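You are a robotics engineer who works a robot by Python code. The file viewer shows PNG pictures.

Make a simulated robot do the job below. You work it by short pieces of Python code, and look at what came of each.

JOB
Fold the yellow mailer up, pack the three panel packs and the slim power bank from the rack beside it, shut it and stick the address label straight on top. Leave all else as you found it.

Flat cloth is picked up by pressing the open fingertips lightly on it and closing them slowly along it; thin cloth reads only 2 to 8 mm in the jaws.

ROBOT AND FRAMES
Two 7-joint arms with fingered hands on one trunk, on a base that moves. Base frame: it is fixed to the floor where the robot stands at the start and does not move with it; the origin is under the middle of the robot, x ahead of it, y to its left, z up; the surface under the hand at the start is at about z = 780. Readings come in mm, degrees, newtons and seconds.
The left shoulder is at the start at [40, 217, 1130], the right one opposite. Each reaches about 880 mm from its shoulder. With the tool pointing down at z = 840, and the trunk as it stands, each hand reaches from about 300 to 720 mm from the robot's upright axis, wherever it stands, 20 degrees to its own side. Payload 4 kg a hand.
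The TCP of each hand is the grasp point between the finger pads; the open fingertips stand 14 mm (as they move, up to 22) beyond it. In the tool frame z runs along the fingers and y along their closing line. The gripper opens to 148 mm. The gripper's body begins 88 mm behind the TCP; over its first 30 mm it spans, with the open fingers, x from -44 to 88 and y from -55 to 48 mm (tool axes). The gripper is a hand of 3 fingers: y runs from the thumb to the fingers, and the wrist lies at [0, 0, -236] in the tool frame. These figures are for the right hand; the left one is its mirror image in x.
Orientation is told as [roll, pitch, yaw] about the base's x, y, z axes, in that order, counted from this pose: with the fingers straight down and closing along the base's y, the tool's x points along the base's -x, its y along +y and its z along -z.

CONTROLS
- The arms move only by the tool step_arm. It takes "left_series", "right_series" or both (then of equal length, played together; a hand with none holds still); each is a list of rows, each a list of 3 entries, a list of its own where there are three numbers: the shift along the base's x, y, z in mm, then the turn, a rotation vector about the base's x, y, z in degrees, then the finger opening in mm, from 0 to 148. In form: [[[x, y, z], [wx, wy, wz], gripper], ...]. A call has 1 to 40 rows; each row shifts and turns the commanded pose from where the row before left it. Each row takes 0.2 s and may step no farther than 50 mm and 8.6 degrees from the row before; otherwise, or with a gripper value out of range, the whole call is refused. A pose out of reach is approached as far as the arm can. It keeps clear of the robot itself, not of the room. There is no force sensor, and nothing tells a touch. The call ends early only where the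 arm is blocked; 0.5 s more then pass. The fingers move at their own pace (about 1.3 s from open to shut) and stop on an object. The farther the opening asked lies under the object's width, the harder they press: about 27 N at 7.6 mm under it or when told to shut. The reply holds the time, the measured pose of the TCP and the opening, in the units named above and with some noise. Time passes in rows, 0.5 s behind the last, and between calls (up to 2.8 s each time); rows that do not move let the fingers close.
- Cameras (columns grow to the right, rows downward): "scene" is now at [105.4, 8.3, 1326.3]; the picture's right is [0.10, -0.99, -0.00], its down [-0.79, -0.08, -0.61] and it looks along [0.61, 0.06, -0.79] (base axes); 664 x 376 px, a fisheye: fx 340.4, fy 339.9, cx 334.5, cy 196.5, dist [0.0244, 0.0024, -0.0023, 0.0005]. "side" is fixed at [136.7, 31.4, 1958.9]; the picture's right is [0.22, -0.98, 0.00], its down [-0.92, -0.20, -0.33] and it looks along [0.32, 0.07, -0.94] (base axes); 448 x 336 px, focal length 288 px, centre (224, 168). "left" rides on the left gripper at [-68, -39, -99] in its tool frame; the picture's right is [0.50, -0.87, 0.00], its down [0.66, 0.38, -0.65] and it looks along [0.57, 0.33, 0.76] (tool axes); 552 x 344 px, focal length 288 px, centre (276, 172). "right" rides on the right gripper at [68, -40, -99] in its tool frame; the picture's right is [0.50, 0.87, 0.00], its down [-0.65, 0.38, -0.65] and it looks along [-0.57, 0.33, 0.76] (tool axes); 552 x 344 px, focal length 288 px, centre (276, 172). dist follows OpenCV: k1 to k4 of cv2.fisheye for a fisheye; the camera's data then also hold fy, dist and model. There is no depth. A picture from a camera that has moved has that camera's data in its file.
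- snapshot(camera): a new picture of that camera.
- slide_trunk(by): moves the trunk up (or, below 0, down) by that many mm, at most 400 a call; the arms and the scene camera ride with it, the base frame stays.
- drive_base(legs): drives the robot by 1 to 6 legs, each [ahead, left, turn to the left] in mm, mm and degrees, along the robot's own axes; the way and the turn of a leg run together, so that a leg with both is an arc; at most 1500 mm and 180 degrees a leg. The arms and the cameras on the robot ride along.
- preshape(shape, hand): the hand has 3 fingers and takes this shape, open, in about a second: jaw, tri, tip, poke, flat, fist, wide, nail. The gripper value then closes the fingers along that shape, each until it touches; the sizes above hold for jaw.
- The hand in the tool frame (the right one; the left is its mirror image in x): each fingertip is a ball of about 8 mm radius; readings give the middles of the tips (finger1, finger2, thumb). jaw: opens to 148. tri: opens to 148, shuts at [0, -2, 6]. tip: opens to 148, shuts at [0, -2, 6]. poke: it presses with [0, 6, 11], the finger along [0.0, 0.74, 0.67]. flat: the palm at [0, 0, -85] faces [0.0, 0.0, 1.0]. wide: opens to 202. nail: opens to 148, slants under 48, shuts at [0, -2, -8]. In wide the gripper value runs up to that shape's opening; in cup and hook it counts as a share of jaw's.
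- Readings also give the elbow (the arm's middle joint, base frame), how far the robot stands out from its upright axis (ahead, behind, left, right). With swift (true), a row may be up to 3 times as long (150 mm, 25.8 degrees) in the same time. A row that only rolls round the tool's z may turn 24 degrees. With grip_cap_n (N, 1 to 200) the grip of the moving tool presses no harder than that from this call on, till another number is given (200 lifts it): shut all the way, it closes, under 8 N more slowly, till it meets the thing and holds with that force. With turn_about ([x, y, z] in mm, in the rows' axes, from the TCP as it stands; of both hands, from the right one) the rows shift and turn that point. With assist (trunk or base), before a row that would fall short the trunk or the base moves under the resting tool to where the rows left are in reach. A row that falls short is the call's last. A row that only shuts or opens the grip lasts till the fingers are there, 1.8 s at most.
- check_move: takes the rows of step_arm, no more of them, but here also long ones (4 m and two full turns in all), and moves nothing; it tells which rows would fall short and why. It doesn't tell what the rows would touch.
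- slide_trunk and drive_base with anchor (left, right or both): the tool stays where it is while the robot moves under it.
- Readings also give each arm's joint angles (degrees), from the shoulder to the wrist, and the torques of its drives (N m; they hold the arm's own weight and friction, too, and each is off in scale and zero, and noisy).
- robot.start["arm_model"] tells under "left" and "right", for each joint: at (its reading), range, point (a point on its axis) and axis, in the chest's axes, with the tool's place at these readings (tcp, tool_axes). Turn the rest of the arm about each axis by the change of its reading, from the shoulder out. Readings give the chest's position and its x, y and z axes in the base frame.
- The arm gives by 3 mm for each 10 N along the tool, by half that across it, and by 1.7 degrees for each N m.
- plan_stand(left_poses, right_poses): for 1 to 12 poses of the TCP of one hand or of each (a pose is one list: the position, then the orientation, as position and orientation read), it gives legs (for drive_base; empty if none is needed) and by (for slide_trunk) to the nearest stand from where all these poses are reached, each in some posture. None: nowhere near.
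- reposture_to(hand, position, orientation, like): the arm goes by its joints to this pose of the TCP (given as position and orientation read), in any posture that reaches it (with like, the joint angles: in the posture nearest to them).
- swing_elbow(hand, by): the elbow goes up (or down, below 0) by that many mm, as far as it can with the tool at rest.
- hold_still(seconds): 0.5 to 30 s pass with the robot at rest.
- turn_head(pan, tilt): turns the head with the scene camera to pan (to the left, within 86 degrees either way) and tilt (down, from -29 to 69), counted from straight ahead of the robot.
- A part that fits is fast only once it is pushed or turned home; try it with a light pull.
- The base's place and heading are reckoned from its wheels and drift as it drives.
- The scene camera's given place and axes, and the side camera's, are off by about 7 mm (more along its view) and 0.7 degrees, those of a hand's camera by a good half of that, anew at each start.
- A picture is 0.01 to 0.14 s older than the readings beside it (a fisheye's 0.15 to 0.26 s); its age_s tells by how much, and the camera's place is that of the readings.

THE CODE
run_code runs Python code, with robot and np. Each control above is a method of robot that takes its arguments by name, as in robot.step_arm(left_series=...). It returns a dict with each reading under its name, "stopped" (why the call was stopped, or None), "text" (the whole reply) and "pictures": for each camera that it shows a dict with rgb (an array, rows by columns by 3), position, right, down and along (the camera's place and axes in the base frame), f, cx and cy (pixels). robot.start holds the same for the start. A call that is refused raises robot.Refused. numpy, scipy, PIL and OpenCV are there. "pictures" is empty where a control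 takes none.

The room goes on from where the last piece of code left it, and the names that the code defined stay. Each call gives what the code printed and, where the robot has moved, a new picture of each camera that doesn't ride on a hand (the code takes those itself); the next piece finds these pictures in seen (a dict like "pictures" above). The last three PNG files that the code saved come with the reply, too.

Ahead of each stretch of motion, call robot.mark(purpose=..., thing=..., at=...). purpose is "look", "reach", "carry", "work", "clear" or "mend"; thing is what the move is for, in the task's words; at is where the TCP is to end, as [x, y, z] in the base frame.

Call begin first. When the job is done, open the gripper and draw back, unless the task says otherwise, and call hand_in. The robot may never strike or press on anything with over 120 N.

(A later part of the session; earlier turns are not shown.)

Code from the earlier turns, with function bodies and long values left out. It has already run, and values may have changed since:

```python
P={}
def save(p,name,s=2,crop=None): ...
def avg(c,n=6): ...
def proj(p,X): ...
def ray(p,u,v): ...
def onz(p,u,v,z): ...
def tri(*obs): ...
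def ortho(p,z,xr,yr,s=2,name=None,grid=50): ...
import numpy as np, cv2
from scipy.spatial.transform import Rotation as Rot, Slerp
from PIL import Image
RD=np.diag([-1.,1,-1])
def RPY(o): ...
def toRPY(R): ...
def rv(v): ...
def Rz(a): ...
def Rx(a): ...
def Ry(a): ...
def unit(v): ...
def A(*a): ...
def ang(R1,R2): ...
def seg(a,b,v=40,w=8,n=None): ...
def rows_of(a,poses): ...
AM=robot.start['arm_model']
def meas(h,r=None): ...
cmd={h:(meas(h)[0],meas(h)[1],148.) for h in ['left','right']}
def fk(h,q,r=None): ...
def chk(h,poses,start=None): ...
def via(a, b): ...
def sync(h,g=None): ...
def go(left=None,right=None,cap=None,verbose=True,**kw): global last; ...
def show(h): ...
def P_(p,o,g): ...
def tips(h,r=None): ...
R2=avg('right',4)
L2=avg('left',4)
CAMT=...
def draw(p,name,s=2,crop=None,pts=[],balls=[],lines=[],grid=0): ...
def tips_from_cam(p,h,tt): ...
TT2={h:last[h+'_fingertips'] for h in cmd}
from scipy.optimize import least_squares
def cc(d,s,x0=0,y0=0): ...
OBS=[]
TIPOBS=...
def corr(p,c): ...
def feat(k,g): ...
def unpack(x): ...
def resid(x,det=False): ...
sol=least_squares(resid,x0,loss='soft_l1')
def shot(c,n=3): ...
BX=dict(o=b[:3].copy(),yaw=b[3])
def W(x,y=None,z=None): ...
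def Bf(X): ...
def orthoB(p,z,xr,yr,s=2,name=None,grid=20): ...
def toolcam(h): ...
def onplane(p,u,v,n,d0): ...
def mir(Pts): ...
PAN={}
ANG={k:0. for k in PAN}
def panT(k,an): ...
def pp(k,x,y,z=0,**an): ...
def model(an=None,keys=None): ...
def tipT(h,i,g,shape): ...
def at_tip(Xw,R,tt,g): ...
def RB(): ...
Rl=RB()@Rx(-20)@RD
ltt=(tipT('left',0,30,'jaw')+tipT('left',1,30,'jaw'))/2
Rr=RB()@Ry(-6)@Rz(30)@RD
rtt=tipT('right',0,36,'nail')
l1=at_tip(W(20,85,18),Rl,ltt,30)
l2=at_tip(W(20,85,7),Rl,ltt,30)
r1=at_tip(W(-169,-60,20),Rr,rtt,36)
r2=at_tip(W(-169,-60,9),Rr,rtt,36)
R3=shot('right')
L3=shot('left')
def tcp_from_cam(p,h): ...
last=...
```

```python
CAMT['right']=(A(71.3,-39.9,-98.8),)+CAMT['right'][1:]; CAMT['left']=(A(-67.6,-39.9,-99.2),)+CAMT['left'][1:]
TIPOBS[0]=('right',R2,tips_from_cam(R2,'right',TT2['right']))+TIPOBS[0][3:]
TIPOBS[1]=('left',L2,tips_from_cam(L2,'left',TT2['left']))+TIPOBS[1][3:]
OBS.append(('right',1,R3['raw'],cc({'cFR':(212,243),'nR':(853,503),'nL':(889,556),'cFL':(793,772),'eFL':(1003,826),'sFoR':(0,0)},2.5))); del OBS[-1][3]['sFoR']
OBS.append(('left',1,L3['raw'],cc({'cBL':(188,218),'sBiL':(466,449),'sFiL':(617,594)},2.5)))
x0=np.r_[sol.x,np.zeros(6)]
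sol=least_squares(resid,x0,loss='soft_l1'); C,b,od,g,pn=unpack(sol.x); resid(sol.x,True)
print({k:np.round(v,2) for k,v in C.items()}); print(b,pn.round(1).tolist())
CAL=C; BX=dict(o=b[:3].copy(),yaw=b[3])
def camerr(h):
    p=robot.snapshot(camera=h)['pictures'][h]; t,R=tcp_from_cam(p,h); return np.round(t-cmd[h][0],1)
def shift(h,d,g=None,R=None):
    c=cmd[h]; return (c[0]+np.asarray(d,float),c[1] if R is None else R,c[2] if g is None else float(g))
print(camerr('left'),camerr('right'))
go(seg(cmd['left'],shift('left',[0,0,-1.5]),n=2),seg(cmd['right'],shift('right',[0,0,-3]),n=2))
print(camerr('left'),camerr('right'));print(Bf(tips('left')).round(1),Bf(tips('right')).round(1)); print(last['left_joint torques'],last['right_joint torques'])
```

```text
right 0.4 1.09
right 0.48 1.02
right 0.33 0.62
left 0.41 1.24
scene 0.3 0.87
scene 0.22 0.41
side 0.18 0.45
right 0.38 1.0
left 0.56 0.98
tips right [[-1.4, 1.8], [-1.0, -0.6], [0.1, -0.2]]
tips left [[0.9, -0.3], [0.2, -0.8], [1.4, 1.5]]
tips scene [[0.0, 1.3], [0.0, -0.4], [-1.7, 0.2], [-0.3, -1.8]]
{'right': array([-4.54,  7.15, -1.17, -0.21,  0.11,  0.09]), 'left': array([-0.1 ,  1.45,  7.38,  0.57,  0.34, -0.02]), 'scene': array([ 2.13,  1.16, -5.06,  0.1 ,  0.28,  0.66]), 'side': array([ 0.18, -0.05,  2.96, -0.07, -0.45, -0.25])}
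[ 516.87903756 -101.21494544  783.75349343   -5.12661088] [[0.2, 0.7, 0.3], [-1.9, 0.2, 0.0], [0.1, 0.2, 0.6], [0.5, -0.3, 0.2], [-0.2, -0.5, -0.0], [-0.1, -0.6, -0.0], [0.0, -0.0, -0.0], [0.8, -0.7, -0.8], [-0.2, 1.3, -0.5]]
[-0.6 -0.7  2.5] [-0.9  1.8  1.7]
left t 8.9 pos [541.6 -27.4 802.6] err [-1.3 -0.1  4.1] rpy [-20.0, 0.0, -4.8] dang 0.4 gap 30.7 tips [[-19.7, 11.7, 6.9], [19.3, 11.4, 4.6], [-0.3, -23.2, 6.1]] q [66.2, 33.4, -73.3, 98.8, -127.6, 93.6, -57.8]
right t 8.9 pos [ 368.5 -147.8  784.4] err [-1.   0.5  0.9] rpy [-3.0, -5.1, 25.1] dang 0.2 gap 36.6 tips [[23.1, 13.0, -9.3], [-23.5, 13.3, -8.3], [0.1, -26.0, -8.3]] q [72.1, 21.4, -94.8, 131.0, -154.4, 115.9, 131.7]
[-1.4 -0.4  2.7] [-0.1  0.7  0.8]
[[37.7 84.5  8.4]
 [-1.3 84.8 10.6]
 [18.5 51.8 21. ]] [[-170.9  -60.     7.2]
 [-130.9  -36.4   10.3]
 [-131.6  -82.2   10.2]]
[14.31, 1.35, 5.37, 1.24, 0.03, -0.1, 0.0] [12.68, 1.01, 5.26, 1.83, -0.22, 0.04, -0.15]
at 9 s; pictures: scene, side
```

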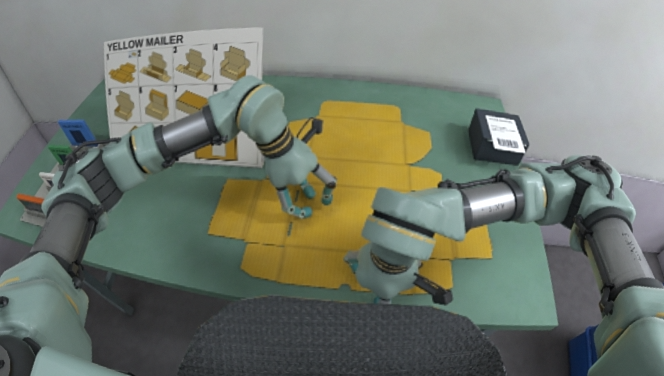

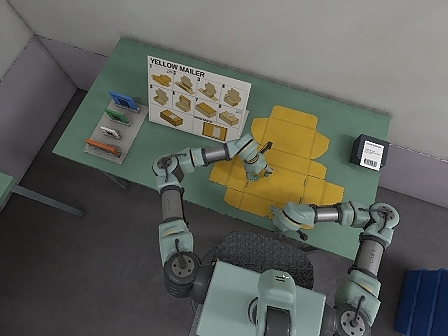

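```python
go(seg(cmd['left'],shift('left',[0,0,-1.0]),n=1),seg(cmd['right'],shift('right',[0,0,-2.5]),n=1))
print(camerr('left'),camerr('right'));print(Bf(tips('left')).round(1),Bf(tips('right')).round(1)); print(last['left_joint torques'],last['right_joint torques'])
R4=shot('right'); draw(R4,'a.png',5,crop=(160,60,430,250));
```

```text
left t 9.7 pos [541.4 -27.7 802.8] err [-1.5 -0.4  5.3] rpy [-19.9, 0.0, -4.9] dang 0.3 gap 30.1 tips [[-19.7, 11.7, 6.9], [19.7, 10.6, 6.2], [-0.3, -23.2, 6.1]] q [66.3, 33.2, -73.3, 98.6, -127.5, 93.8, -57.9]
right t 9.7 pos [ 367.7 -147.3  782.2] err [-1.8  1.   1.2] rpy [-2.7, -5.2, 25.1] dang 0.3 gap 36.6 tips [[23.1, 13.0, -9.3], [-23.5, 13.3, -8.3], [0.1, -26.0, -8.3]] q [72.8, 21.3, -95.9, 130.8, -153.6, 114.5, 132.8]
[-1.6 -0.7  3.9] [-1.2  1.1  1.3]
[[37.5 84.1  8.6]
 [-1.9 83.2  9.6]
 [18.2 51.5 21.2]] [[-171.8  -59.6    5. ]
 [-131.7  -36.     8.2]
 [-132.4  -81.8    7.9]]
[14.06, 0.73, 4.82, 0.68, -0.16, -0.19, 0.0] [12.51, 1.02, 5.47, 1.98, -0.16, 0.04, -0.21]
at 10 s; pictures: scene, side, a.png
```

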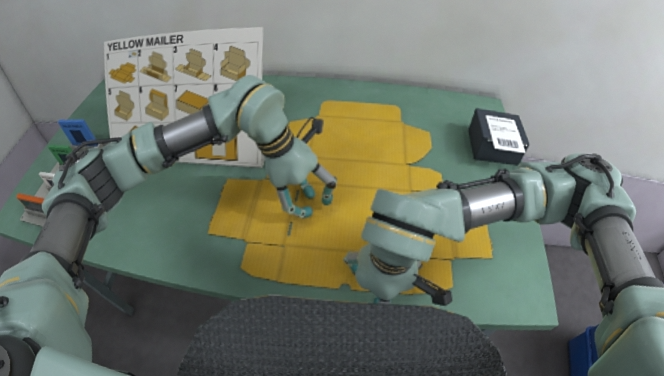

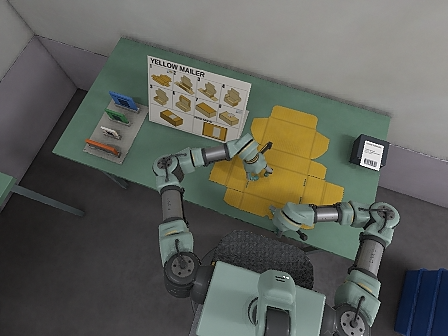

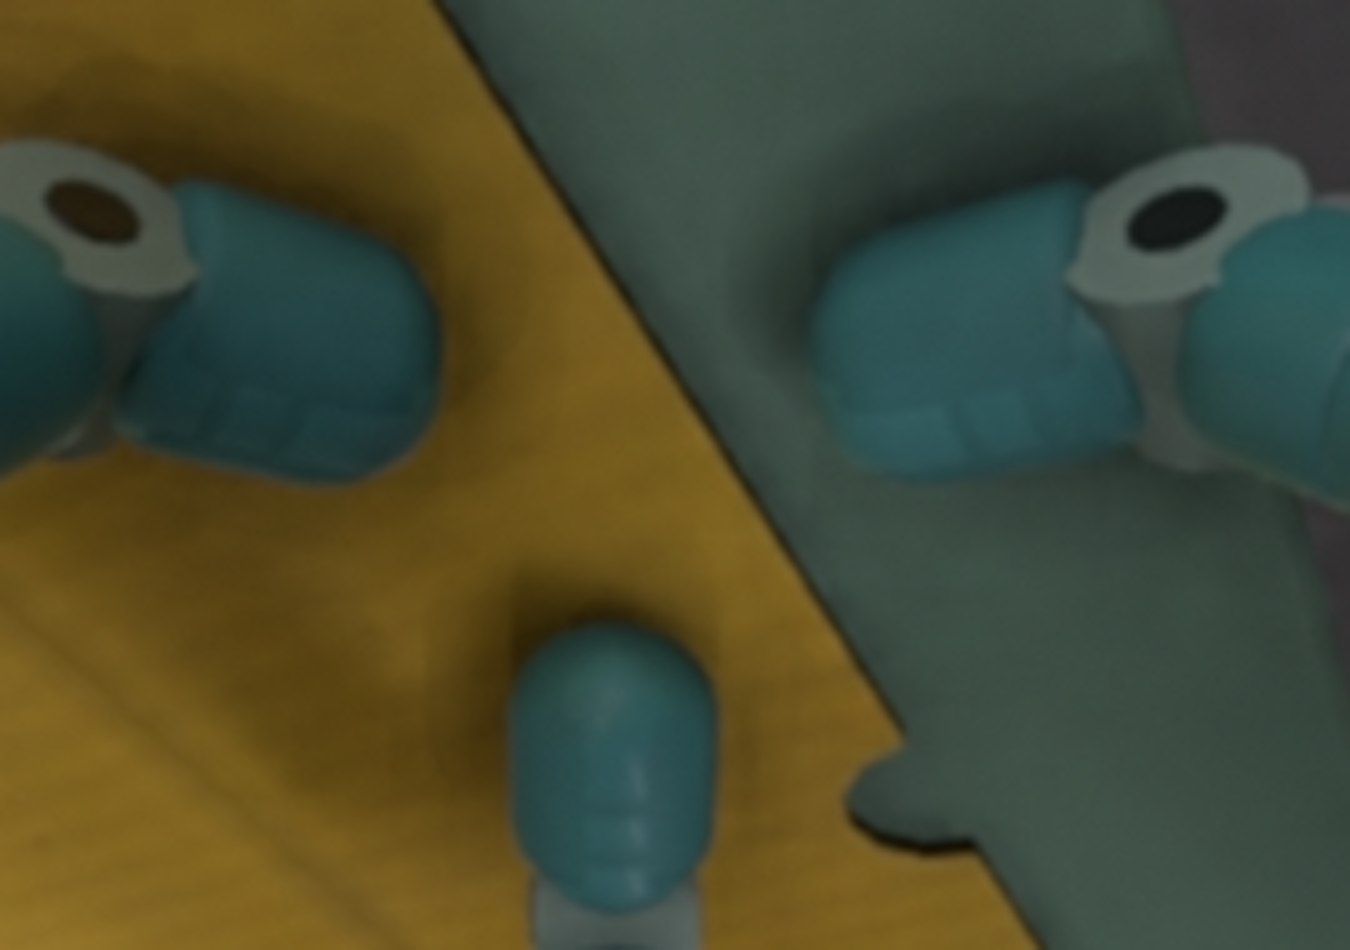

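```python
go(None,seg(cmd['right'],shift('right',[0,0,-2.0]),n=1))
print(camerr('right'));print(Bf(tips('right')).round(1)); print(last['left_joint torques'],last['right_joint torques'])
R4=shot('right'); draw(R4,'a.png',4,crop=(160,60,430,250));
```

```text
right t 10.2 pos [ 367.5 -147.2  782. ] err [-2.   1.1  3. ] rpy [-2.8, -5.0, 25.0] dang 0.3 gap 36.5 tips [[22.2, 12.9, -7.7], [-23.5, 13.3, -8.3], [0.1, -26.0, -8.3]] q [72.7, 21.3, -95.9, 130.8, -153.6, 114.5, 132.8]
[-1.4  1.2  3. ]
[[-171.   -59.1    3.3]
 [-131.9  -35.9    7.9]
 [-132.6  -81.7    7.8]]
[13.59, 0.9, 4.65, 1.32, -0.13, -0.17, -0.01] [11.98, 0.2, 4.34, 1.43, -0.31, -0.12, -0.1]
at 10 s; pictures: scene, side, a.png
```

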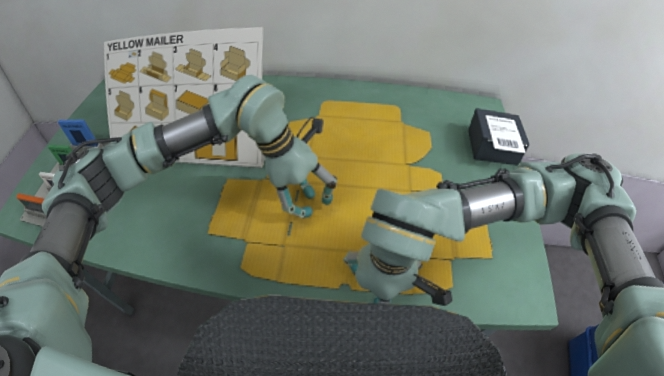

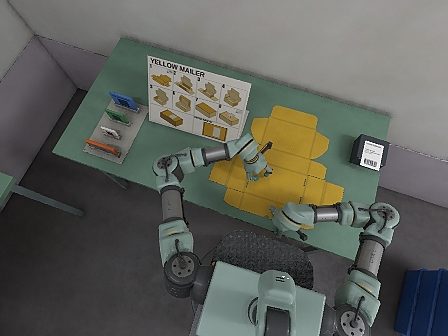

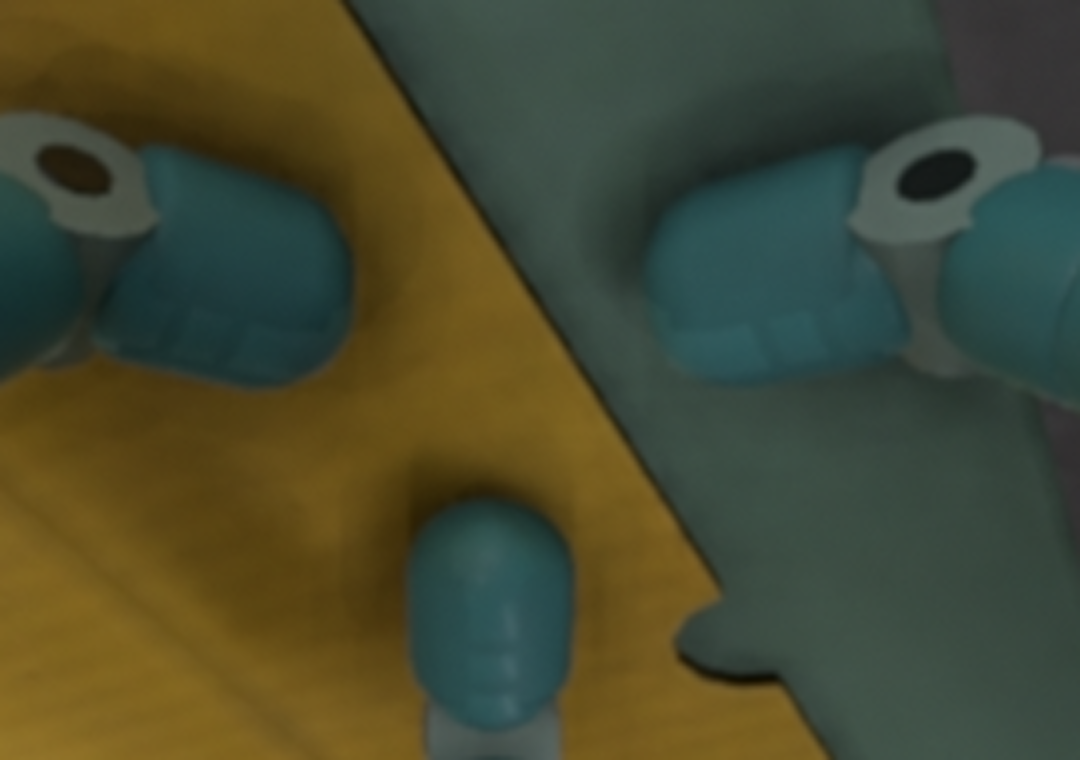

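```python
robot.mark(purpose='work',thing='yellow mailer front wall',at=list(cmd['right'][0]+RB()@A(17,0,0)))
go(None,seg(cmd['right'],shift('right',RB()@A(17,0,0.5)),n=4))
print(camerr('right'));print(Bf(tips('right')).round(1)); print(last['left_joint torques'],last['right_joint torques'])
R4=shot('right'); draw(R4,'a.png',2.5,lines=model(keys=['F','base']));
```

```text
right t 11.5 pos [ 383.5 -148.7  782. ] err [-2.9  1.1  2.5] rpy [-2.7, -4.7, 25.1] dang 0.6 gap 37.7 tips [[24.4, 13.6, -8.0], [-23.5, 13.3, -8.3], [0.1, -26.0, -8.3]] q [73.1, 22.0, -94.9, 127.8, -151.8, 113.0, 130.0]
[-1.2  1.3  4. ]
[[-157.2  -59.7    3.6]
 [-115.8  -35.9    7.8]
 [-116.5  -81.8    7.7]]
[12.62, 1.81, 4.76, 1.95, 0.19, 0.18, 0.13] [13.77, 1.7, 5.02, -0.13, -1.02, -0.21, -0.21]
at 11 s; pictures: scene, side, a.png
```

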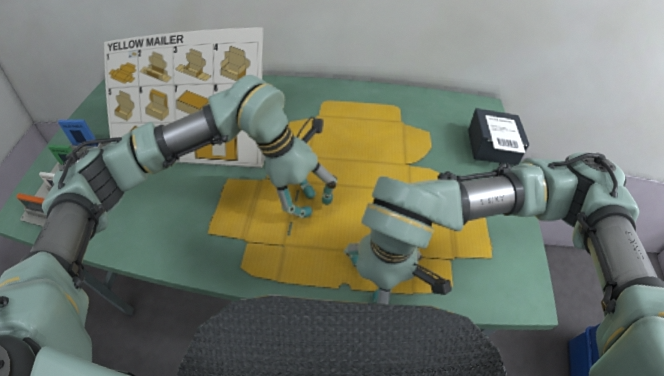

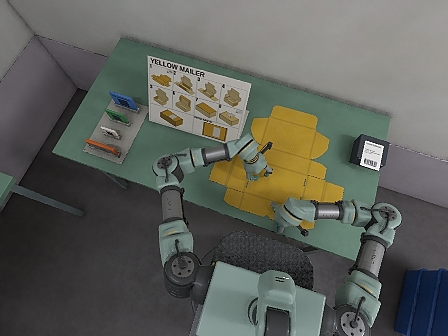

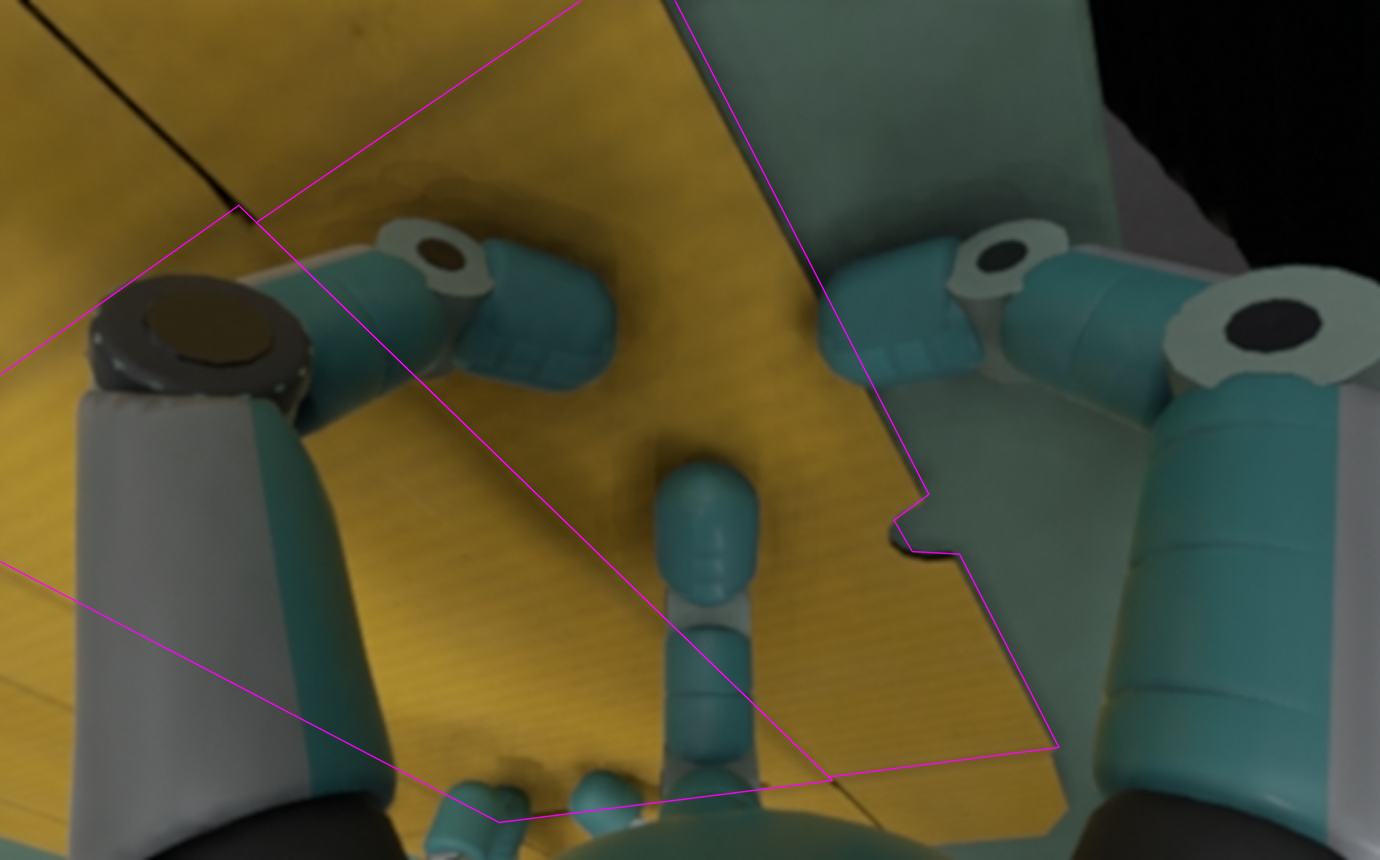

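```python
c0=cmd['right']
ps=[(c0[0]+RB()@A(dx,0,dz),c0[1],c0[2]) for dx,dz in [(0.3,2),(0.6,4),(1,7),(1.5,10),(2.2,14)]]
robot.mark(purpose='work',thing='yellow mailer front wall',at=list(ps[-1][0]))
go(None,ps)
print(camerr('right'));print(Bf(tips('right')).round(1)); print(last['left_joint torques'],last['right_joint torques'])
R4=shot('right'); draw(R4,'a.png',2.5,lines=model(keys=['F','base']));
```

```text
right t 13.1 pos [ 388.6 -148.2  794.1] err [-0.   1.8  0.6] rpy [-2.9, -5.1, 24.9] dang 0.2 gap 36.4 tips [[22.0, 13.7, -8.0], [-23.5, 13.3, -8.3], [0.1, -26.0, -8.3]] q [74.5, 22.0, -93.8, 128.3, -150.6, 114.0, 129.6]
[0.9 0.7 1.7]
[[-150.2  -57.4   15.7]
 [-110.7  -35.    20. ]
 [-111.6  -80.9   19.9]]
[13.07, 1.35, 4.65, 1.37, 0.01, -0.06, 0.02] [13.5, 0.69, 5.77, 2.09, -0.18, 0.06, -0.18]
at 13 s; pictures: scene, side, a.png
```

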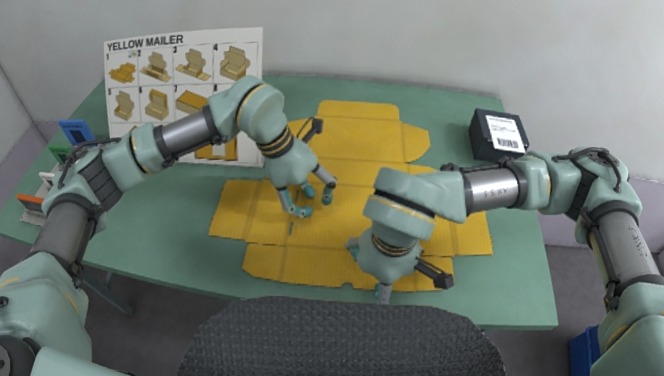

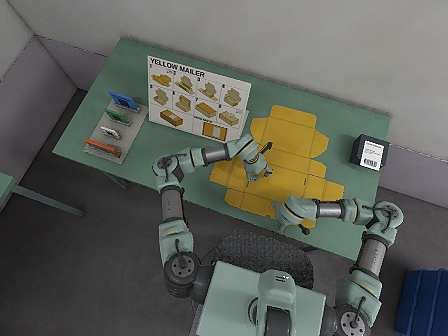

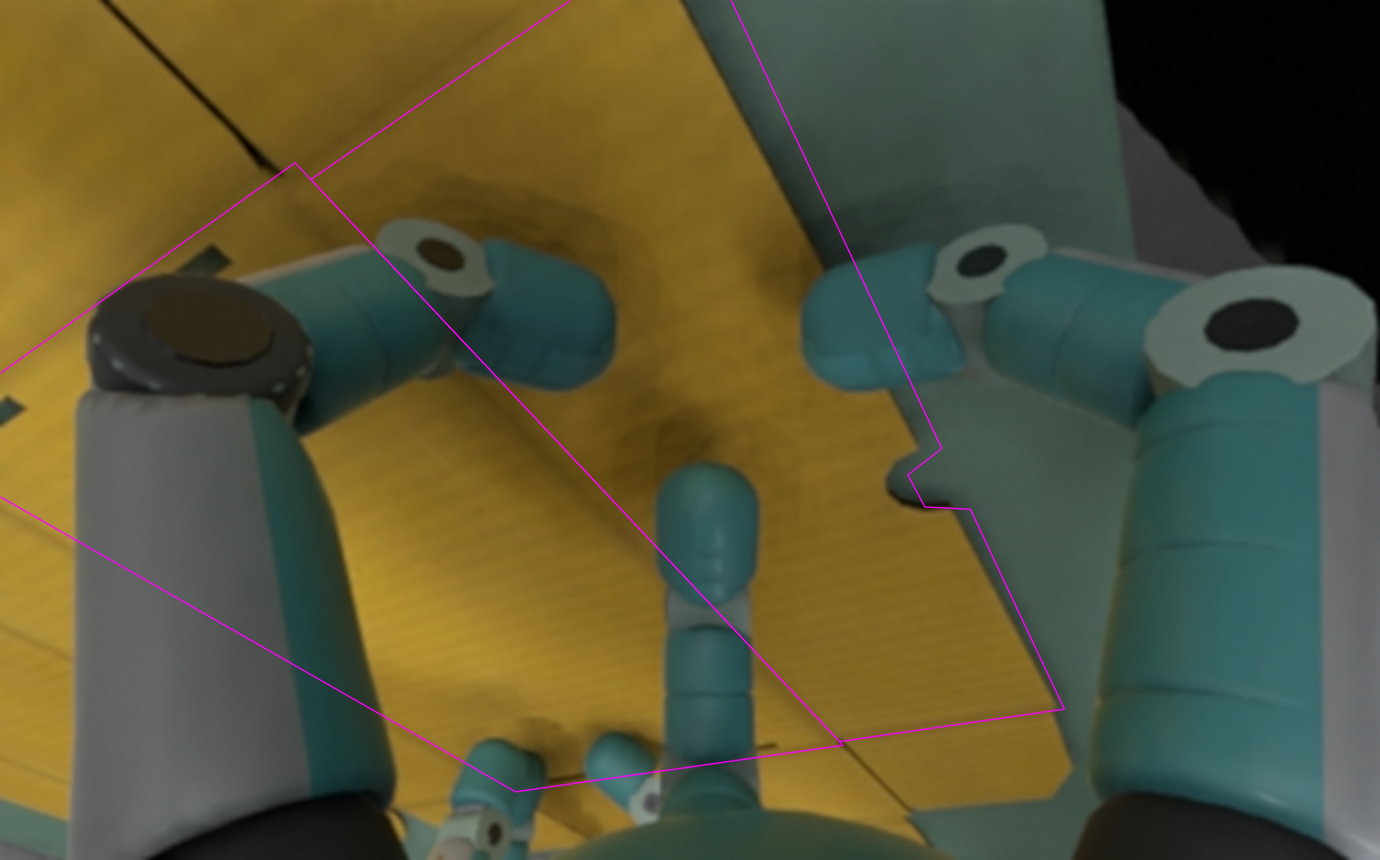

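```python
from scipy.ndimage import map_coordinates
def yel(p):
    im=np.asarray(p['rgb']).astype(float); r,g_,b_=im[...,0],im[...,1],im[...,2]
    return (r-b_)/(r+g_+b_+10)   # ~0.35 on the blank, <=0 elsewhere
def outline_pts(keys=None,step=8):
    out=[]
    for k in (keys or PAN):
        Q=np.array(PAN[k][3],float); cen=Q.mean(0)
        for i in range(len(Q)):
            a,b_=Q[i],Q[(i+1)%len(Q)]; L=np.linalg.norm(b_-a)
            if L<12: continue
            t=(b_-a)/L
            for s in np.arange(5,L-4,step): out.append((k,a+t*s,t))
    return out
def panW(k,an,bx):
    R,t=panT(k,an); Rb=Rz(bx['yaw'])@bx.get('tilt',np.eye(3)); return Rb@R,Rb@t+bx['o']
def edgefit(pics,free=(),pose=True,keys=None,rng=(8,5,3,2),verbose=True,apply=True):
    global BX
    OP=outline_pts(keys); Y=[yel(p) for p in pics]; bx=dict(BX); an=dict(ANG)
    def world(bx,an):
        T={k:panW(k,an,bx) for k in set(o[0] for o in OP)}
        X=np.array([T[k][0]@A(q[0],q[1],-0.4)+T[k][1] for k,q,t in OP]); D=np.array([T[k][0]@A(t[0],t[1],0) for k,q,t in OP]); return X,D
    def st(x):
        b2=dict(bx); a2=dict(an)
        if pose: b2['o']=bx['o']+A(x[0],x[1],0); b2['yaw']=bx['yaw']+x[2]
        for i,k in enumerate(free): a2[k]=an[k]+x[3+i]
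        return b2,a2
    for R_ in rng:
        X,D=world(bx,an); M=[]
        for p,y in zip(pics,Y):
            uv=proj(p,X); d=proj(p,X+D)-uv; d/=np.linalg.norm(d,axis=1)[:,None]+1e-9; n=np.stack([-d[:,1],d[:,0]],1)
            rr=R_*(1.0 if p['cam'] in('scene',) else 0.5 if p['cam']=='side' else 2.2)+1.5
            s=np.linspace(-rr,rr,25); H,Wd=y.shape
            vis=((X-p['position'])@p['along']>30)&(uv[:,0]>rr)&(uv[:,0]<Wd-rr)&(uv[:,1]>rr)&(uv[:,1]<H-rr)
            idx=[];tg=[]
            for i in np.where(vis)[0]:
                q=uv[i]+s[:,None]*n[i]; v=map_coordinates(y,[q[:,1]-.5,q[:,0]-.5],order=1)
                hi,lo=max(v[0],v[-1]),min(v[0],v[-1])
                if hi<0.22 or lo>0.05: continue
                m=(hi+lo)/2; c=np.where(np.diff(np.sign(v-m))!=0)[0]
                if len(c)!=1: continue
                c=c[0]; idx.append(i); tg.append(uv[i]+(s[c]+(m-v[c])/(v[c+1]-v[c])*(s[1]-s[0]))*n[i])
            M.append((np.array(idx,int),np.array(tg).reshape(-1,2),n[np.array(idx,int)]))
        def f(x):
            X2,_=world(*st(x)); return np.concatenate([((proj(p,X2[i])-tg)*n).sum(1)/(0.6 if p['cam'] in('scene','side') else 1.2) for p,(i,tg,n) in zip(pics,M)]+[x*0.02])
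        so=least_squares(f,np.zeros(3+len(free)),loss='cauchy'); bx,an=st(so.x)
    if verbose: print('fit',bx['o'].round(1),round(bx['yaw'],2),{k:round(an[k],1) for k in free},'n',[len(m[0]) for m in M],'med %.2f'%np.median(np.abs(so.fun)))
    if apply: BX=bx; ANG.update(an)
    return bx,an
S4=shot('scene');D4=shot('side');L4=shot('left')
edgefit([S4,D4,R4,L4],free=['F'])
print(Bf(tips('right')).round(1))
draw(R4,'a.png',2,lines=model(keys=['F','base']));draw(L4,'b.png',2,lines=model(keys=['F','base']));
```

```text
fit [ 519.3 -101.3  783.8] -4.17 {'F': np.float64(0.3)} n [200, 196, 74, 23] med 0.47
[[-153.5  -55.    15.7]
 [-113.7  -33.3   20. ]
 [-115.3  -79.1   19.9]]
at 13 s; pictures: a.png, b.png
```

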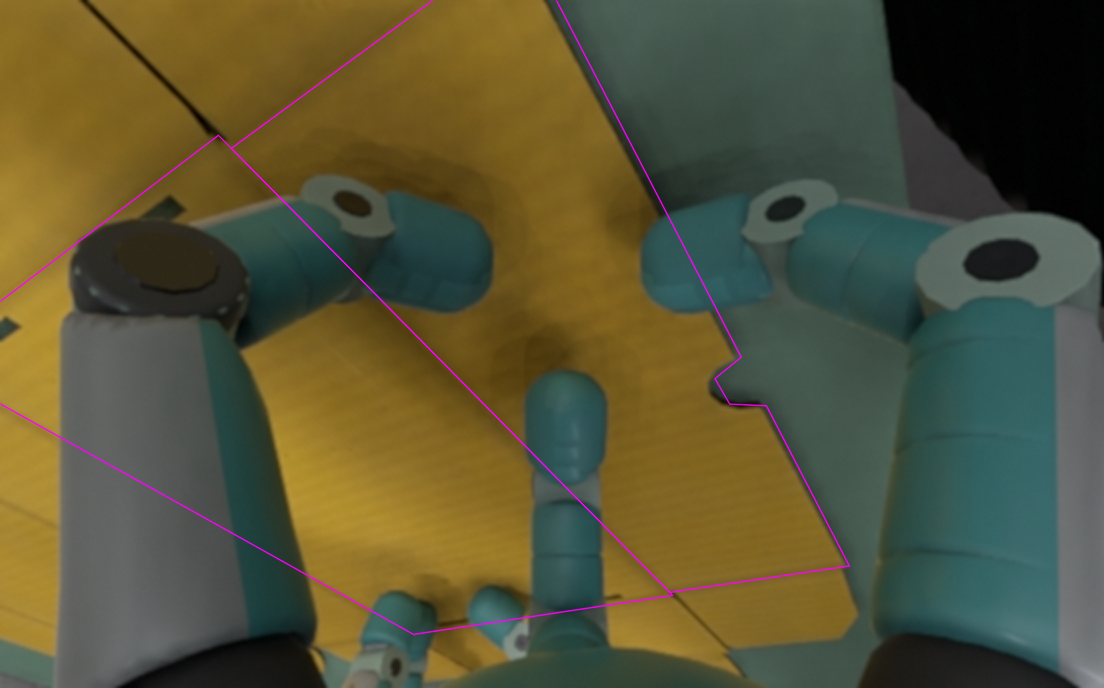

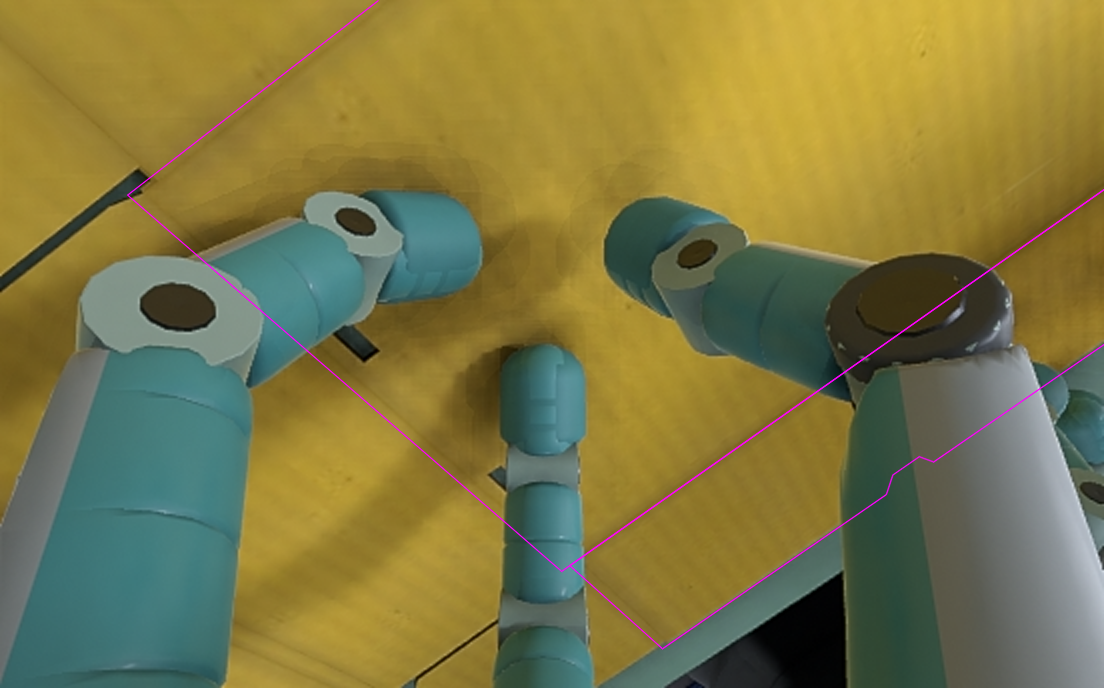

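```python
a=draw(R4,None,10,crop=(170,280,280,344)); b_=draw(L4,None,10,crop=(502,170,552,290))
S_=draw(S4,None,8,crop=(265,165,345,225))
im=np.zeros((1200,1600,3),np.uint8); im[:640,:1100]=a; im[:,1100:]=b_; im[660:660+480,:640]=S_
Image.fromarray(im).save('a.png')
for uv in [(1088/2.5,0),(1104/2.5,105/2.5)]: pass
print([Bf(onz(R4,u,v,781.5)).round(1) for u,v in [(1103/2.5,5),(1118/2.5,105/2.5),(1138/2.5,240/2.5)]])
print([Bf(onz(S4,u,v,781.5)).round(1) for u,v in [(557,327),(460,318),(200,287),(530,130)]])
```

```text
[array([-198.9,  -77.9,   -2.3]), array([-198.5,  -64.2,   -2.3]), array([-197.6,  -39.8,   -2.3])]
[array([-220.1, -391.7,   -2.3]), array([-197.3, -197.5,   -2.3]), array([-179.9,  260.8,   -2.3]), array([ 325.9, -482.3,   -2.3])]
at 13 s; pictures: a.png
```

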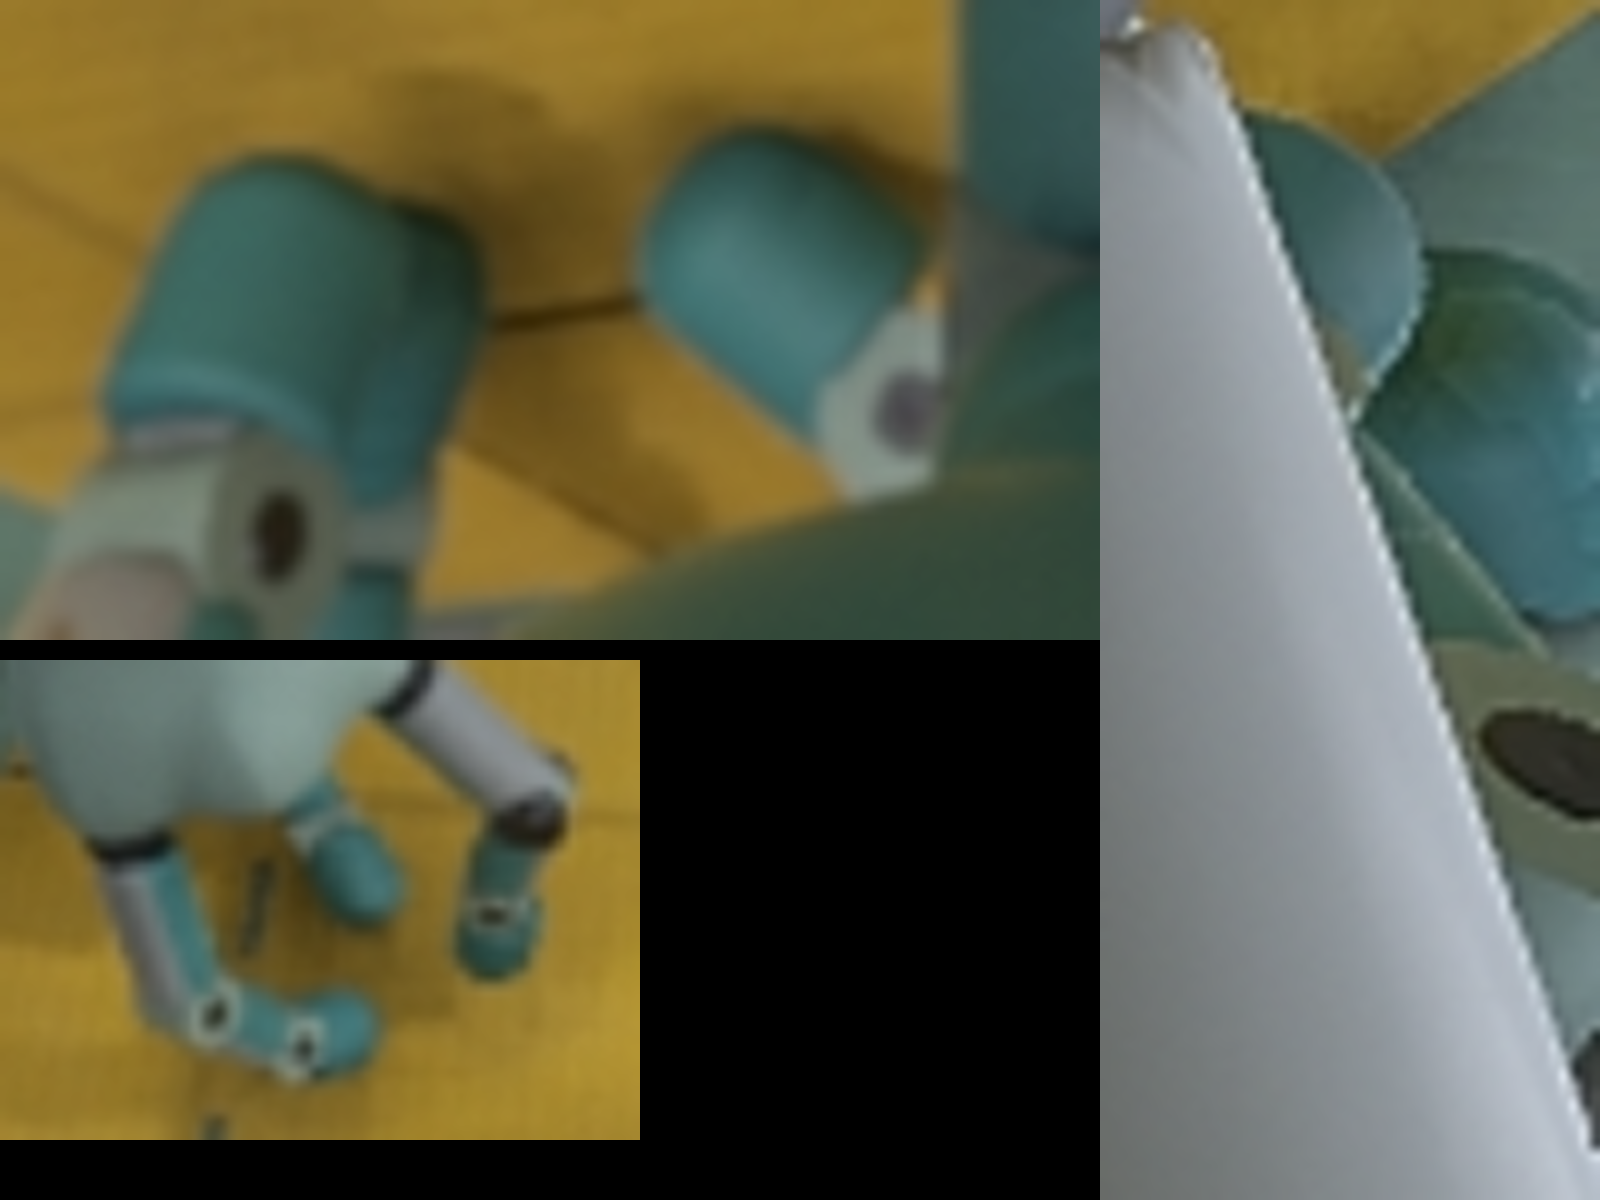

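```python
def tilt(az,t):  # wrist leans toward azimuth az (box frame, deg) by t
    return rv(t*A(-np.sin(np.radians(az)),np.cos(np.radians(az)),0))
def hand_R(yaw,az=0,t=0): return RB()@tilt(az,t)@Rz(yaw)@RD
for back in [60,80,100]:
  for yaw,az,t in [(30,180,22),(55,205,22),(75,225,22)]:
    R=hand_R(yaw,az,t); tt=tipT('right',0,44,'nail')
    p=at_tip(W(-166-60+back,-65,-6),R,tt,44)
    print(back,yaw,az,t,chk('right',via(cmd['right'],p))[:330].replace('\n',' | '))
```

```text
60 30 180 22 every row is in reach | right fingertips at the last pose, as now bent (base frame): [[352.0, -154.0, 780.0], [390.0, -134.0, 796.0], [386.0, -179.0, 794.0]]
60 55 205 22 every row is in reach | right fingertips at the last pose, as now bent (base frame): [[352.0, -152.0, 780.0], [377.0, -118.0, 796.0], [393.0, -160.0, 794.0]]
60 75 225 22 every row is in reach | right fingertips at the last pose, as now bent (base frame): [[351.0, -150.0, 780.0], [363.0, -110.0, 796.0], [393.0, -144.0, 794.0]]
80 30 180 22 every row is in reach | right fingertips at the last pose, as now bent (base frame): [[372.0, -155.0, 780.0], [410.0, -135.0, 796.0], [406.0, -180.0, 794.0]]
80 55 205 22 every row is in reach | right fingertips at the last pose, as now bent (base frame): [[372.0, -153.0, 780.0], [397.0, -119.0, 796.0], [413.0, -162.0, 794.0]]
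80 75 225 22 every row is in reach | right fingertips at the last pose, as now bent (base frame): [[371.0, -152.0, 780.0], [383.0, -111.0, 796.0], [413.0, -146.0, 794.0]]
100 30 180 22 every row is in reach | right fingertips at the last pose, as now bent (base frame): [[392.0, -157.0, 780.0], [430.0, -137.0, 796.0], [426.0, -182.0, 794.0]]
100 55 205 22 every row is in reach | right fingertips at the last pose, as now bent (base frame): [[392.0, -155.0, 780.0], [417.0, -121.0, 796.0], [433.0, -163.0, 794.0]]
100 75 225 22 every row is in reach | right fingertips at the last pose, as now bent (base frame): [[391.0, -153.0, 780.0], [403.0, -113.0, 796.0], [433.0, -147.0, 794.0]]
at 13 s; pictures: scene, side
```

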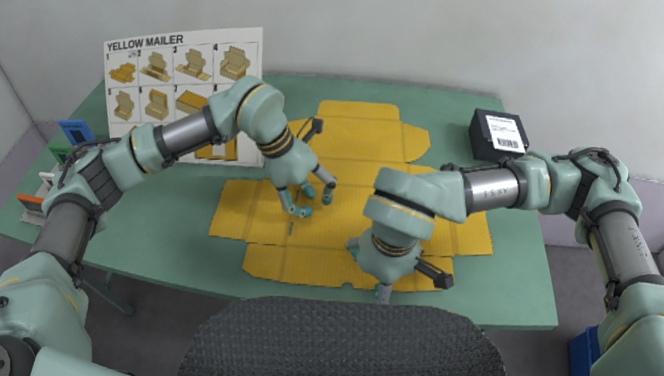

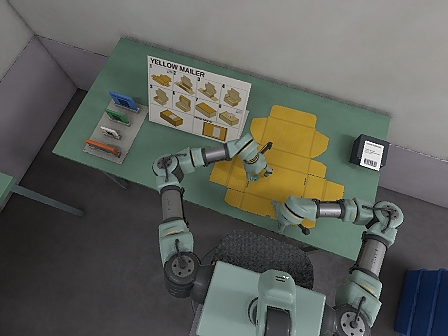

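```python
def drive(legs,**kw):
    global last
    old={h:meas(h) for h in cmd}; o0=last['robot x, y, heading']
    last=robot.drive_base(legs=legs,**kw); o1=last['robot x, y, heading']
    print('base',o0,'->',o1,last['stopped'])
    if 'anchor' not in kw or kw['anchor']!='both':
        dR=Rz(o1[2]-o0[2])
        for h in cmd:
            if kw.get('anchor')==h: continue
            cmd[h]=(dR@(cmd[h][0]-A(o0[0],o0[1],0))+A(o1[0],o1[1],0),dR@cmd[h][1],cmd[h][2])
    for h in cmd: show(h)
robot.mark(purpose='work',thing='yellow mailer',at=list(cmd['left'][0]+RB()@A(-63,0,0)))
drive([[-63,0,0]])
S5=shot('scene');D5=shot('side');R5=shot('right');L5=shot('left')
BX['o']=BX['o']+RB()@A(-62,0,0)
edgefit([S5,D5,R5,L5])
print(Bf(tips('left')).round(1),Bf(tips('right')).round(1),last['left_joint torques'])
draw(R5,'a.png',2,lines=model(keys=['F','base']));draw(S5,'b.png',2.5,crop=(150,60,560,330),lines=model());
```

```text
base [38.4, -71.8, -4.1] -> [-22.4, -71.1, -4.1] None
left t 14.8 pos [477.3 -23.6 801. ] err [-4.8  3.   3.5] rpy [-20.0, 0.2, -4.8] dang 0.4 gap 30.0 tips [[-21.1, 10.1, 4.7], [22.3, 9.4, 6.6], [-0.3, -23.2, 6.1]] q [66.2, 33.2, -73.3, 98.7, -127.5, 93.7, -57.7]
right t 14.8 pos [ 323.3 -145.4  794.7] err [-4.5  3.9  1.2] rpy [-2.9, -5.1, 24.9] dang 0.2 gap 36.6 tips [[23.3, 13.2, -7.3], [-23.5, 13.3, -8.3], [0.1, -26.0, -8.3]] q [74.5, 22.1, -93.9, 128.3, -150.6, 113.9, 129.6]
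fit [454.1 -95.1 783.8] -4.53 {} n [101, 90, 57, 35] med 0.53
[[38.6 80.9  9.3]
 [-4.9 79.7  7.9]
 [17.6 49.2 19.4]] [[-153.8  -60.4   15.5]
 [-113.4  -37.4   20.6]
 [-114.7  -83.2   20.5]] [14.78, 2.09, 5.67, 0.63, -0.73, -0.44, 0.04]
at 15 s; pictures: scene, side, a.png, b.png
```

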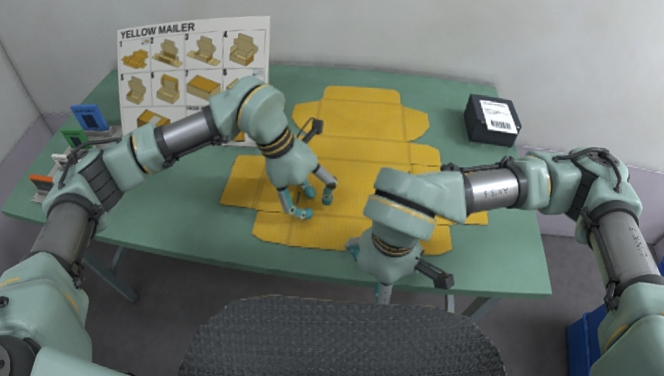

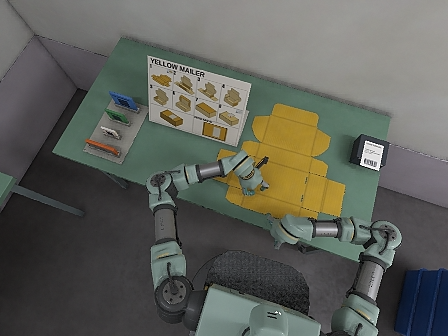

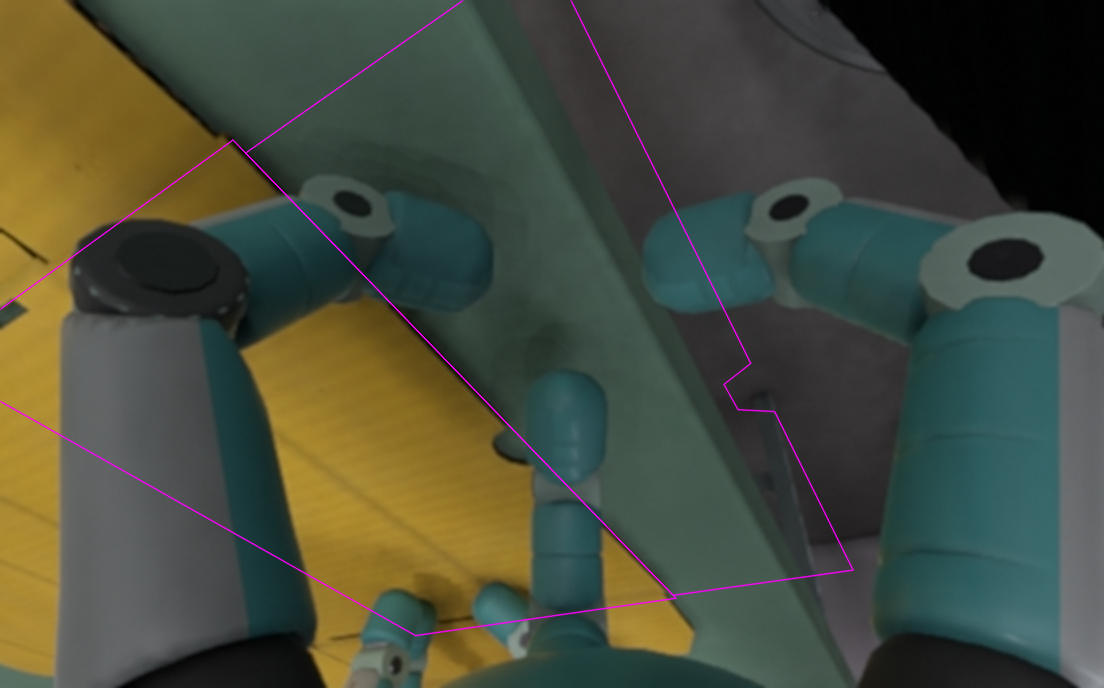

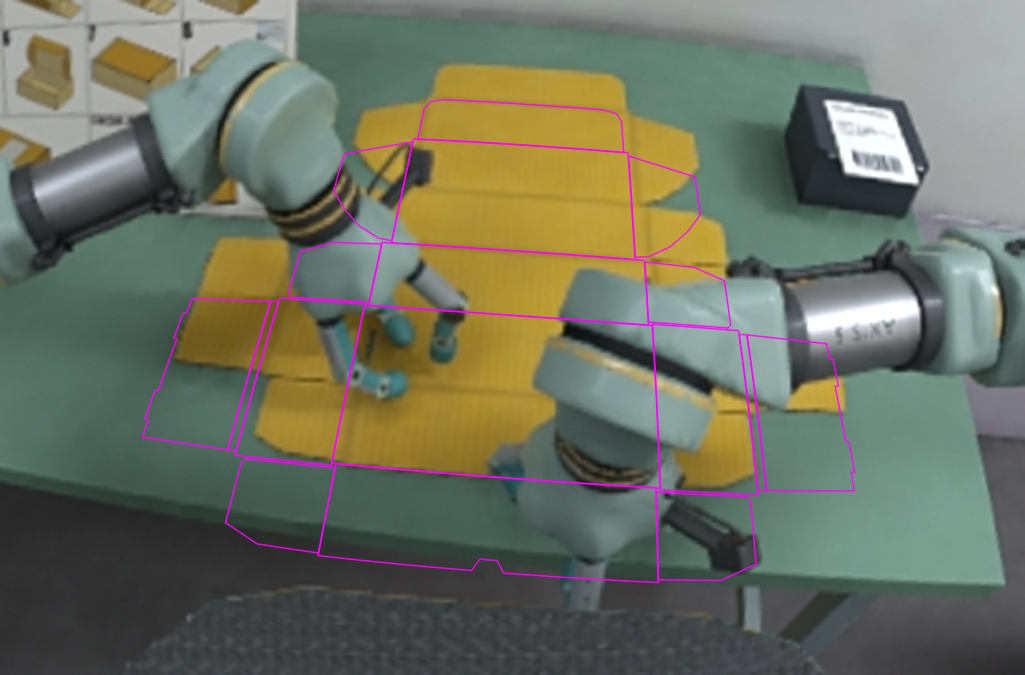

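```python
BX=dict(o=A(521,-101.3,783.75),yaw=-4.2)
edgefit([S5,D5,R5,L5],rng=(10,8,5,3,2))
edgefit([D5],apply=False);edgefit([S5],apply=False);edgefit([R5],apply=False)
print(Bf(tips('left')).round(1),Bf(tips('right')).round(1))
def jac(h,q,X):
    m=AM[h]; R=np.eye(3); t=np.zeros(3); J=[]
    Cc=np.array(last['chest axes']).T; c=np.array(last['chest position'])
    for i in range(7):
        a=unit(m['axis'][i]); p=np.array(m['point'][i]); pw=Cc@(R@p+t)+c; aw=Cc@R@a
        J.append(np.cross(aw,(X-pw)/1000))
        Ri=rv(a*(q[i]-m['at'][i])); t=R@(p-Ri@p)+t; R=R@Ri
    return np.array(J)
def force(h,tau,tau0,X=None):
    X=meas(h)[0] if X is None else X
    J=jac(h,last[h+'_joint angles'],X); w=1/A(.4,.4,.35,.25,.08,.07,.07)
    return RB().T@np.linalg.lstsq(J*w[:,None],-(np.array(tau)-tau0)*w,rcond=None)[0]
t0=A(15.4,1.35,6.4,2.03,.16,-.02,.04); X=tips('left')[:2].mean(0)
for tau in [[14.06,0.73,4.82,0.68,-0.16,-0.19,0.0],[13.59,0.9,4.65,1.32,-0.13,-0.17,-0.01],[12.62,1.81,4.76,1.95,0.19,0.18,0.13],[13.07,1.35,4.65,1.37,0.01,-0.06,0.02],last['left_joint torques']]:
    print(force('left',tau,t0,X).round(1))
t0=A(12.7,.3,5.5,2.1,-.16,0,-.12)
for tau in [[11.98,0.2,4.34,1.43,-0.31,-0.12,-0.1],[13.77,1.7,5.02,-0.13,-1.02,-0.21,-0.21]]: print('R',force('right',tau,t0,tips('right')[0]).round(1))
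draw(L5,'a.png',2,lines=model(keys=['F','base']));
```

```text
fit [ 528.1 -106.   783.8] -4.75 {} n [221, 199, 59, 35] med 0.50
fit [ 527.9 -106.1  783.8] -4.78 {} n [199] med 0.28
fit [ 527.4 -105.5  783.8] -4.79 {} n [216] med 0.49
fit [ 528.8 -105.6  783.8] -4.62 {} n [54] med 0.85
[[-36.4  85.7   9.3]
 [-79.8  84.5   7.9]
 [-57.2  54.   19.5]] [[-228.2  -56.3   15.5]
 [-187.9  -33.1   20.6]
 [-189.1  -78.9   20.5]]
[-1.5  1.   5.2]
[-1.2  1.3  5.5]
[0.6 0.5 4.9]
[-0.6  1.   5.6]
[-3.3 -0.4  4. ]
R [-0.6 -0.4  4.4]
R [-4.8  1.1  3.6]
at 15 s; pictures: a.png
```

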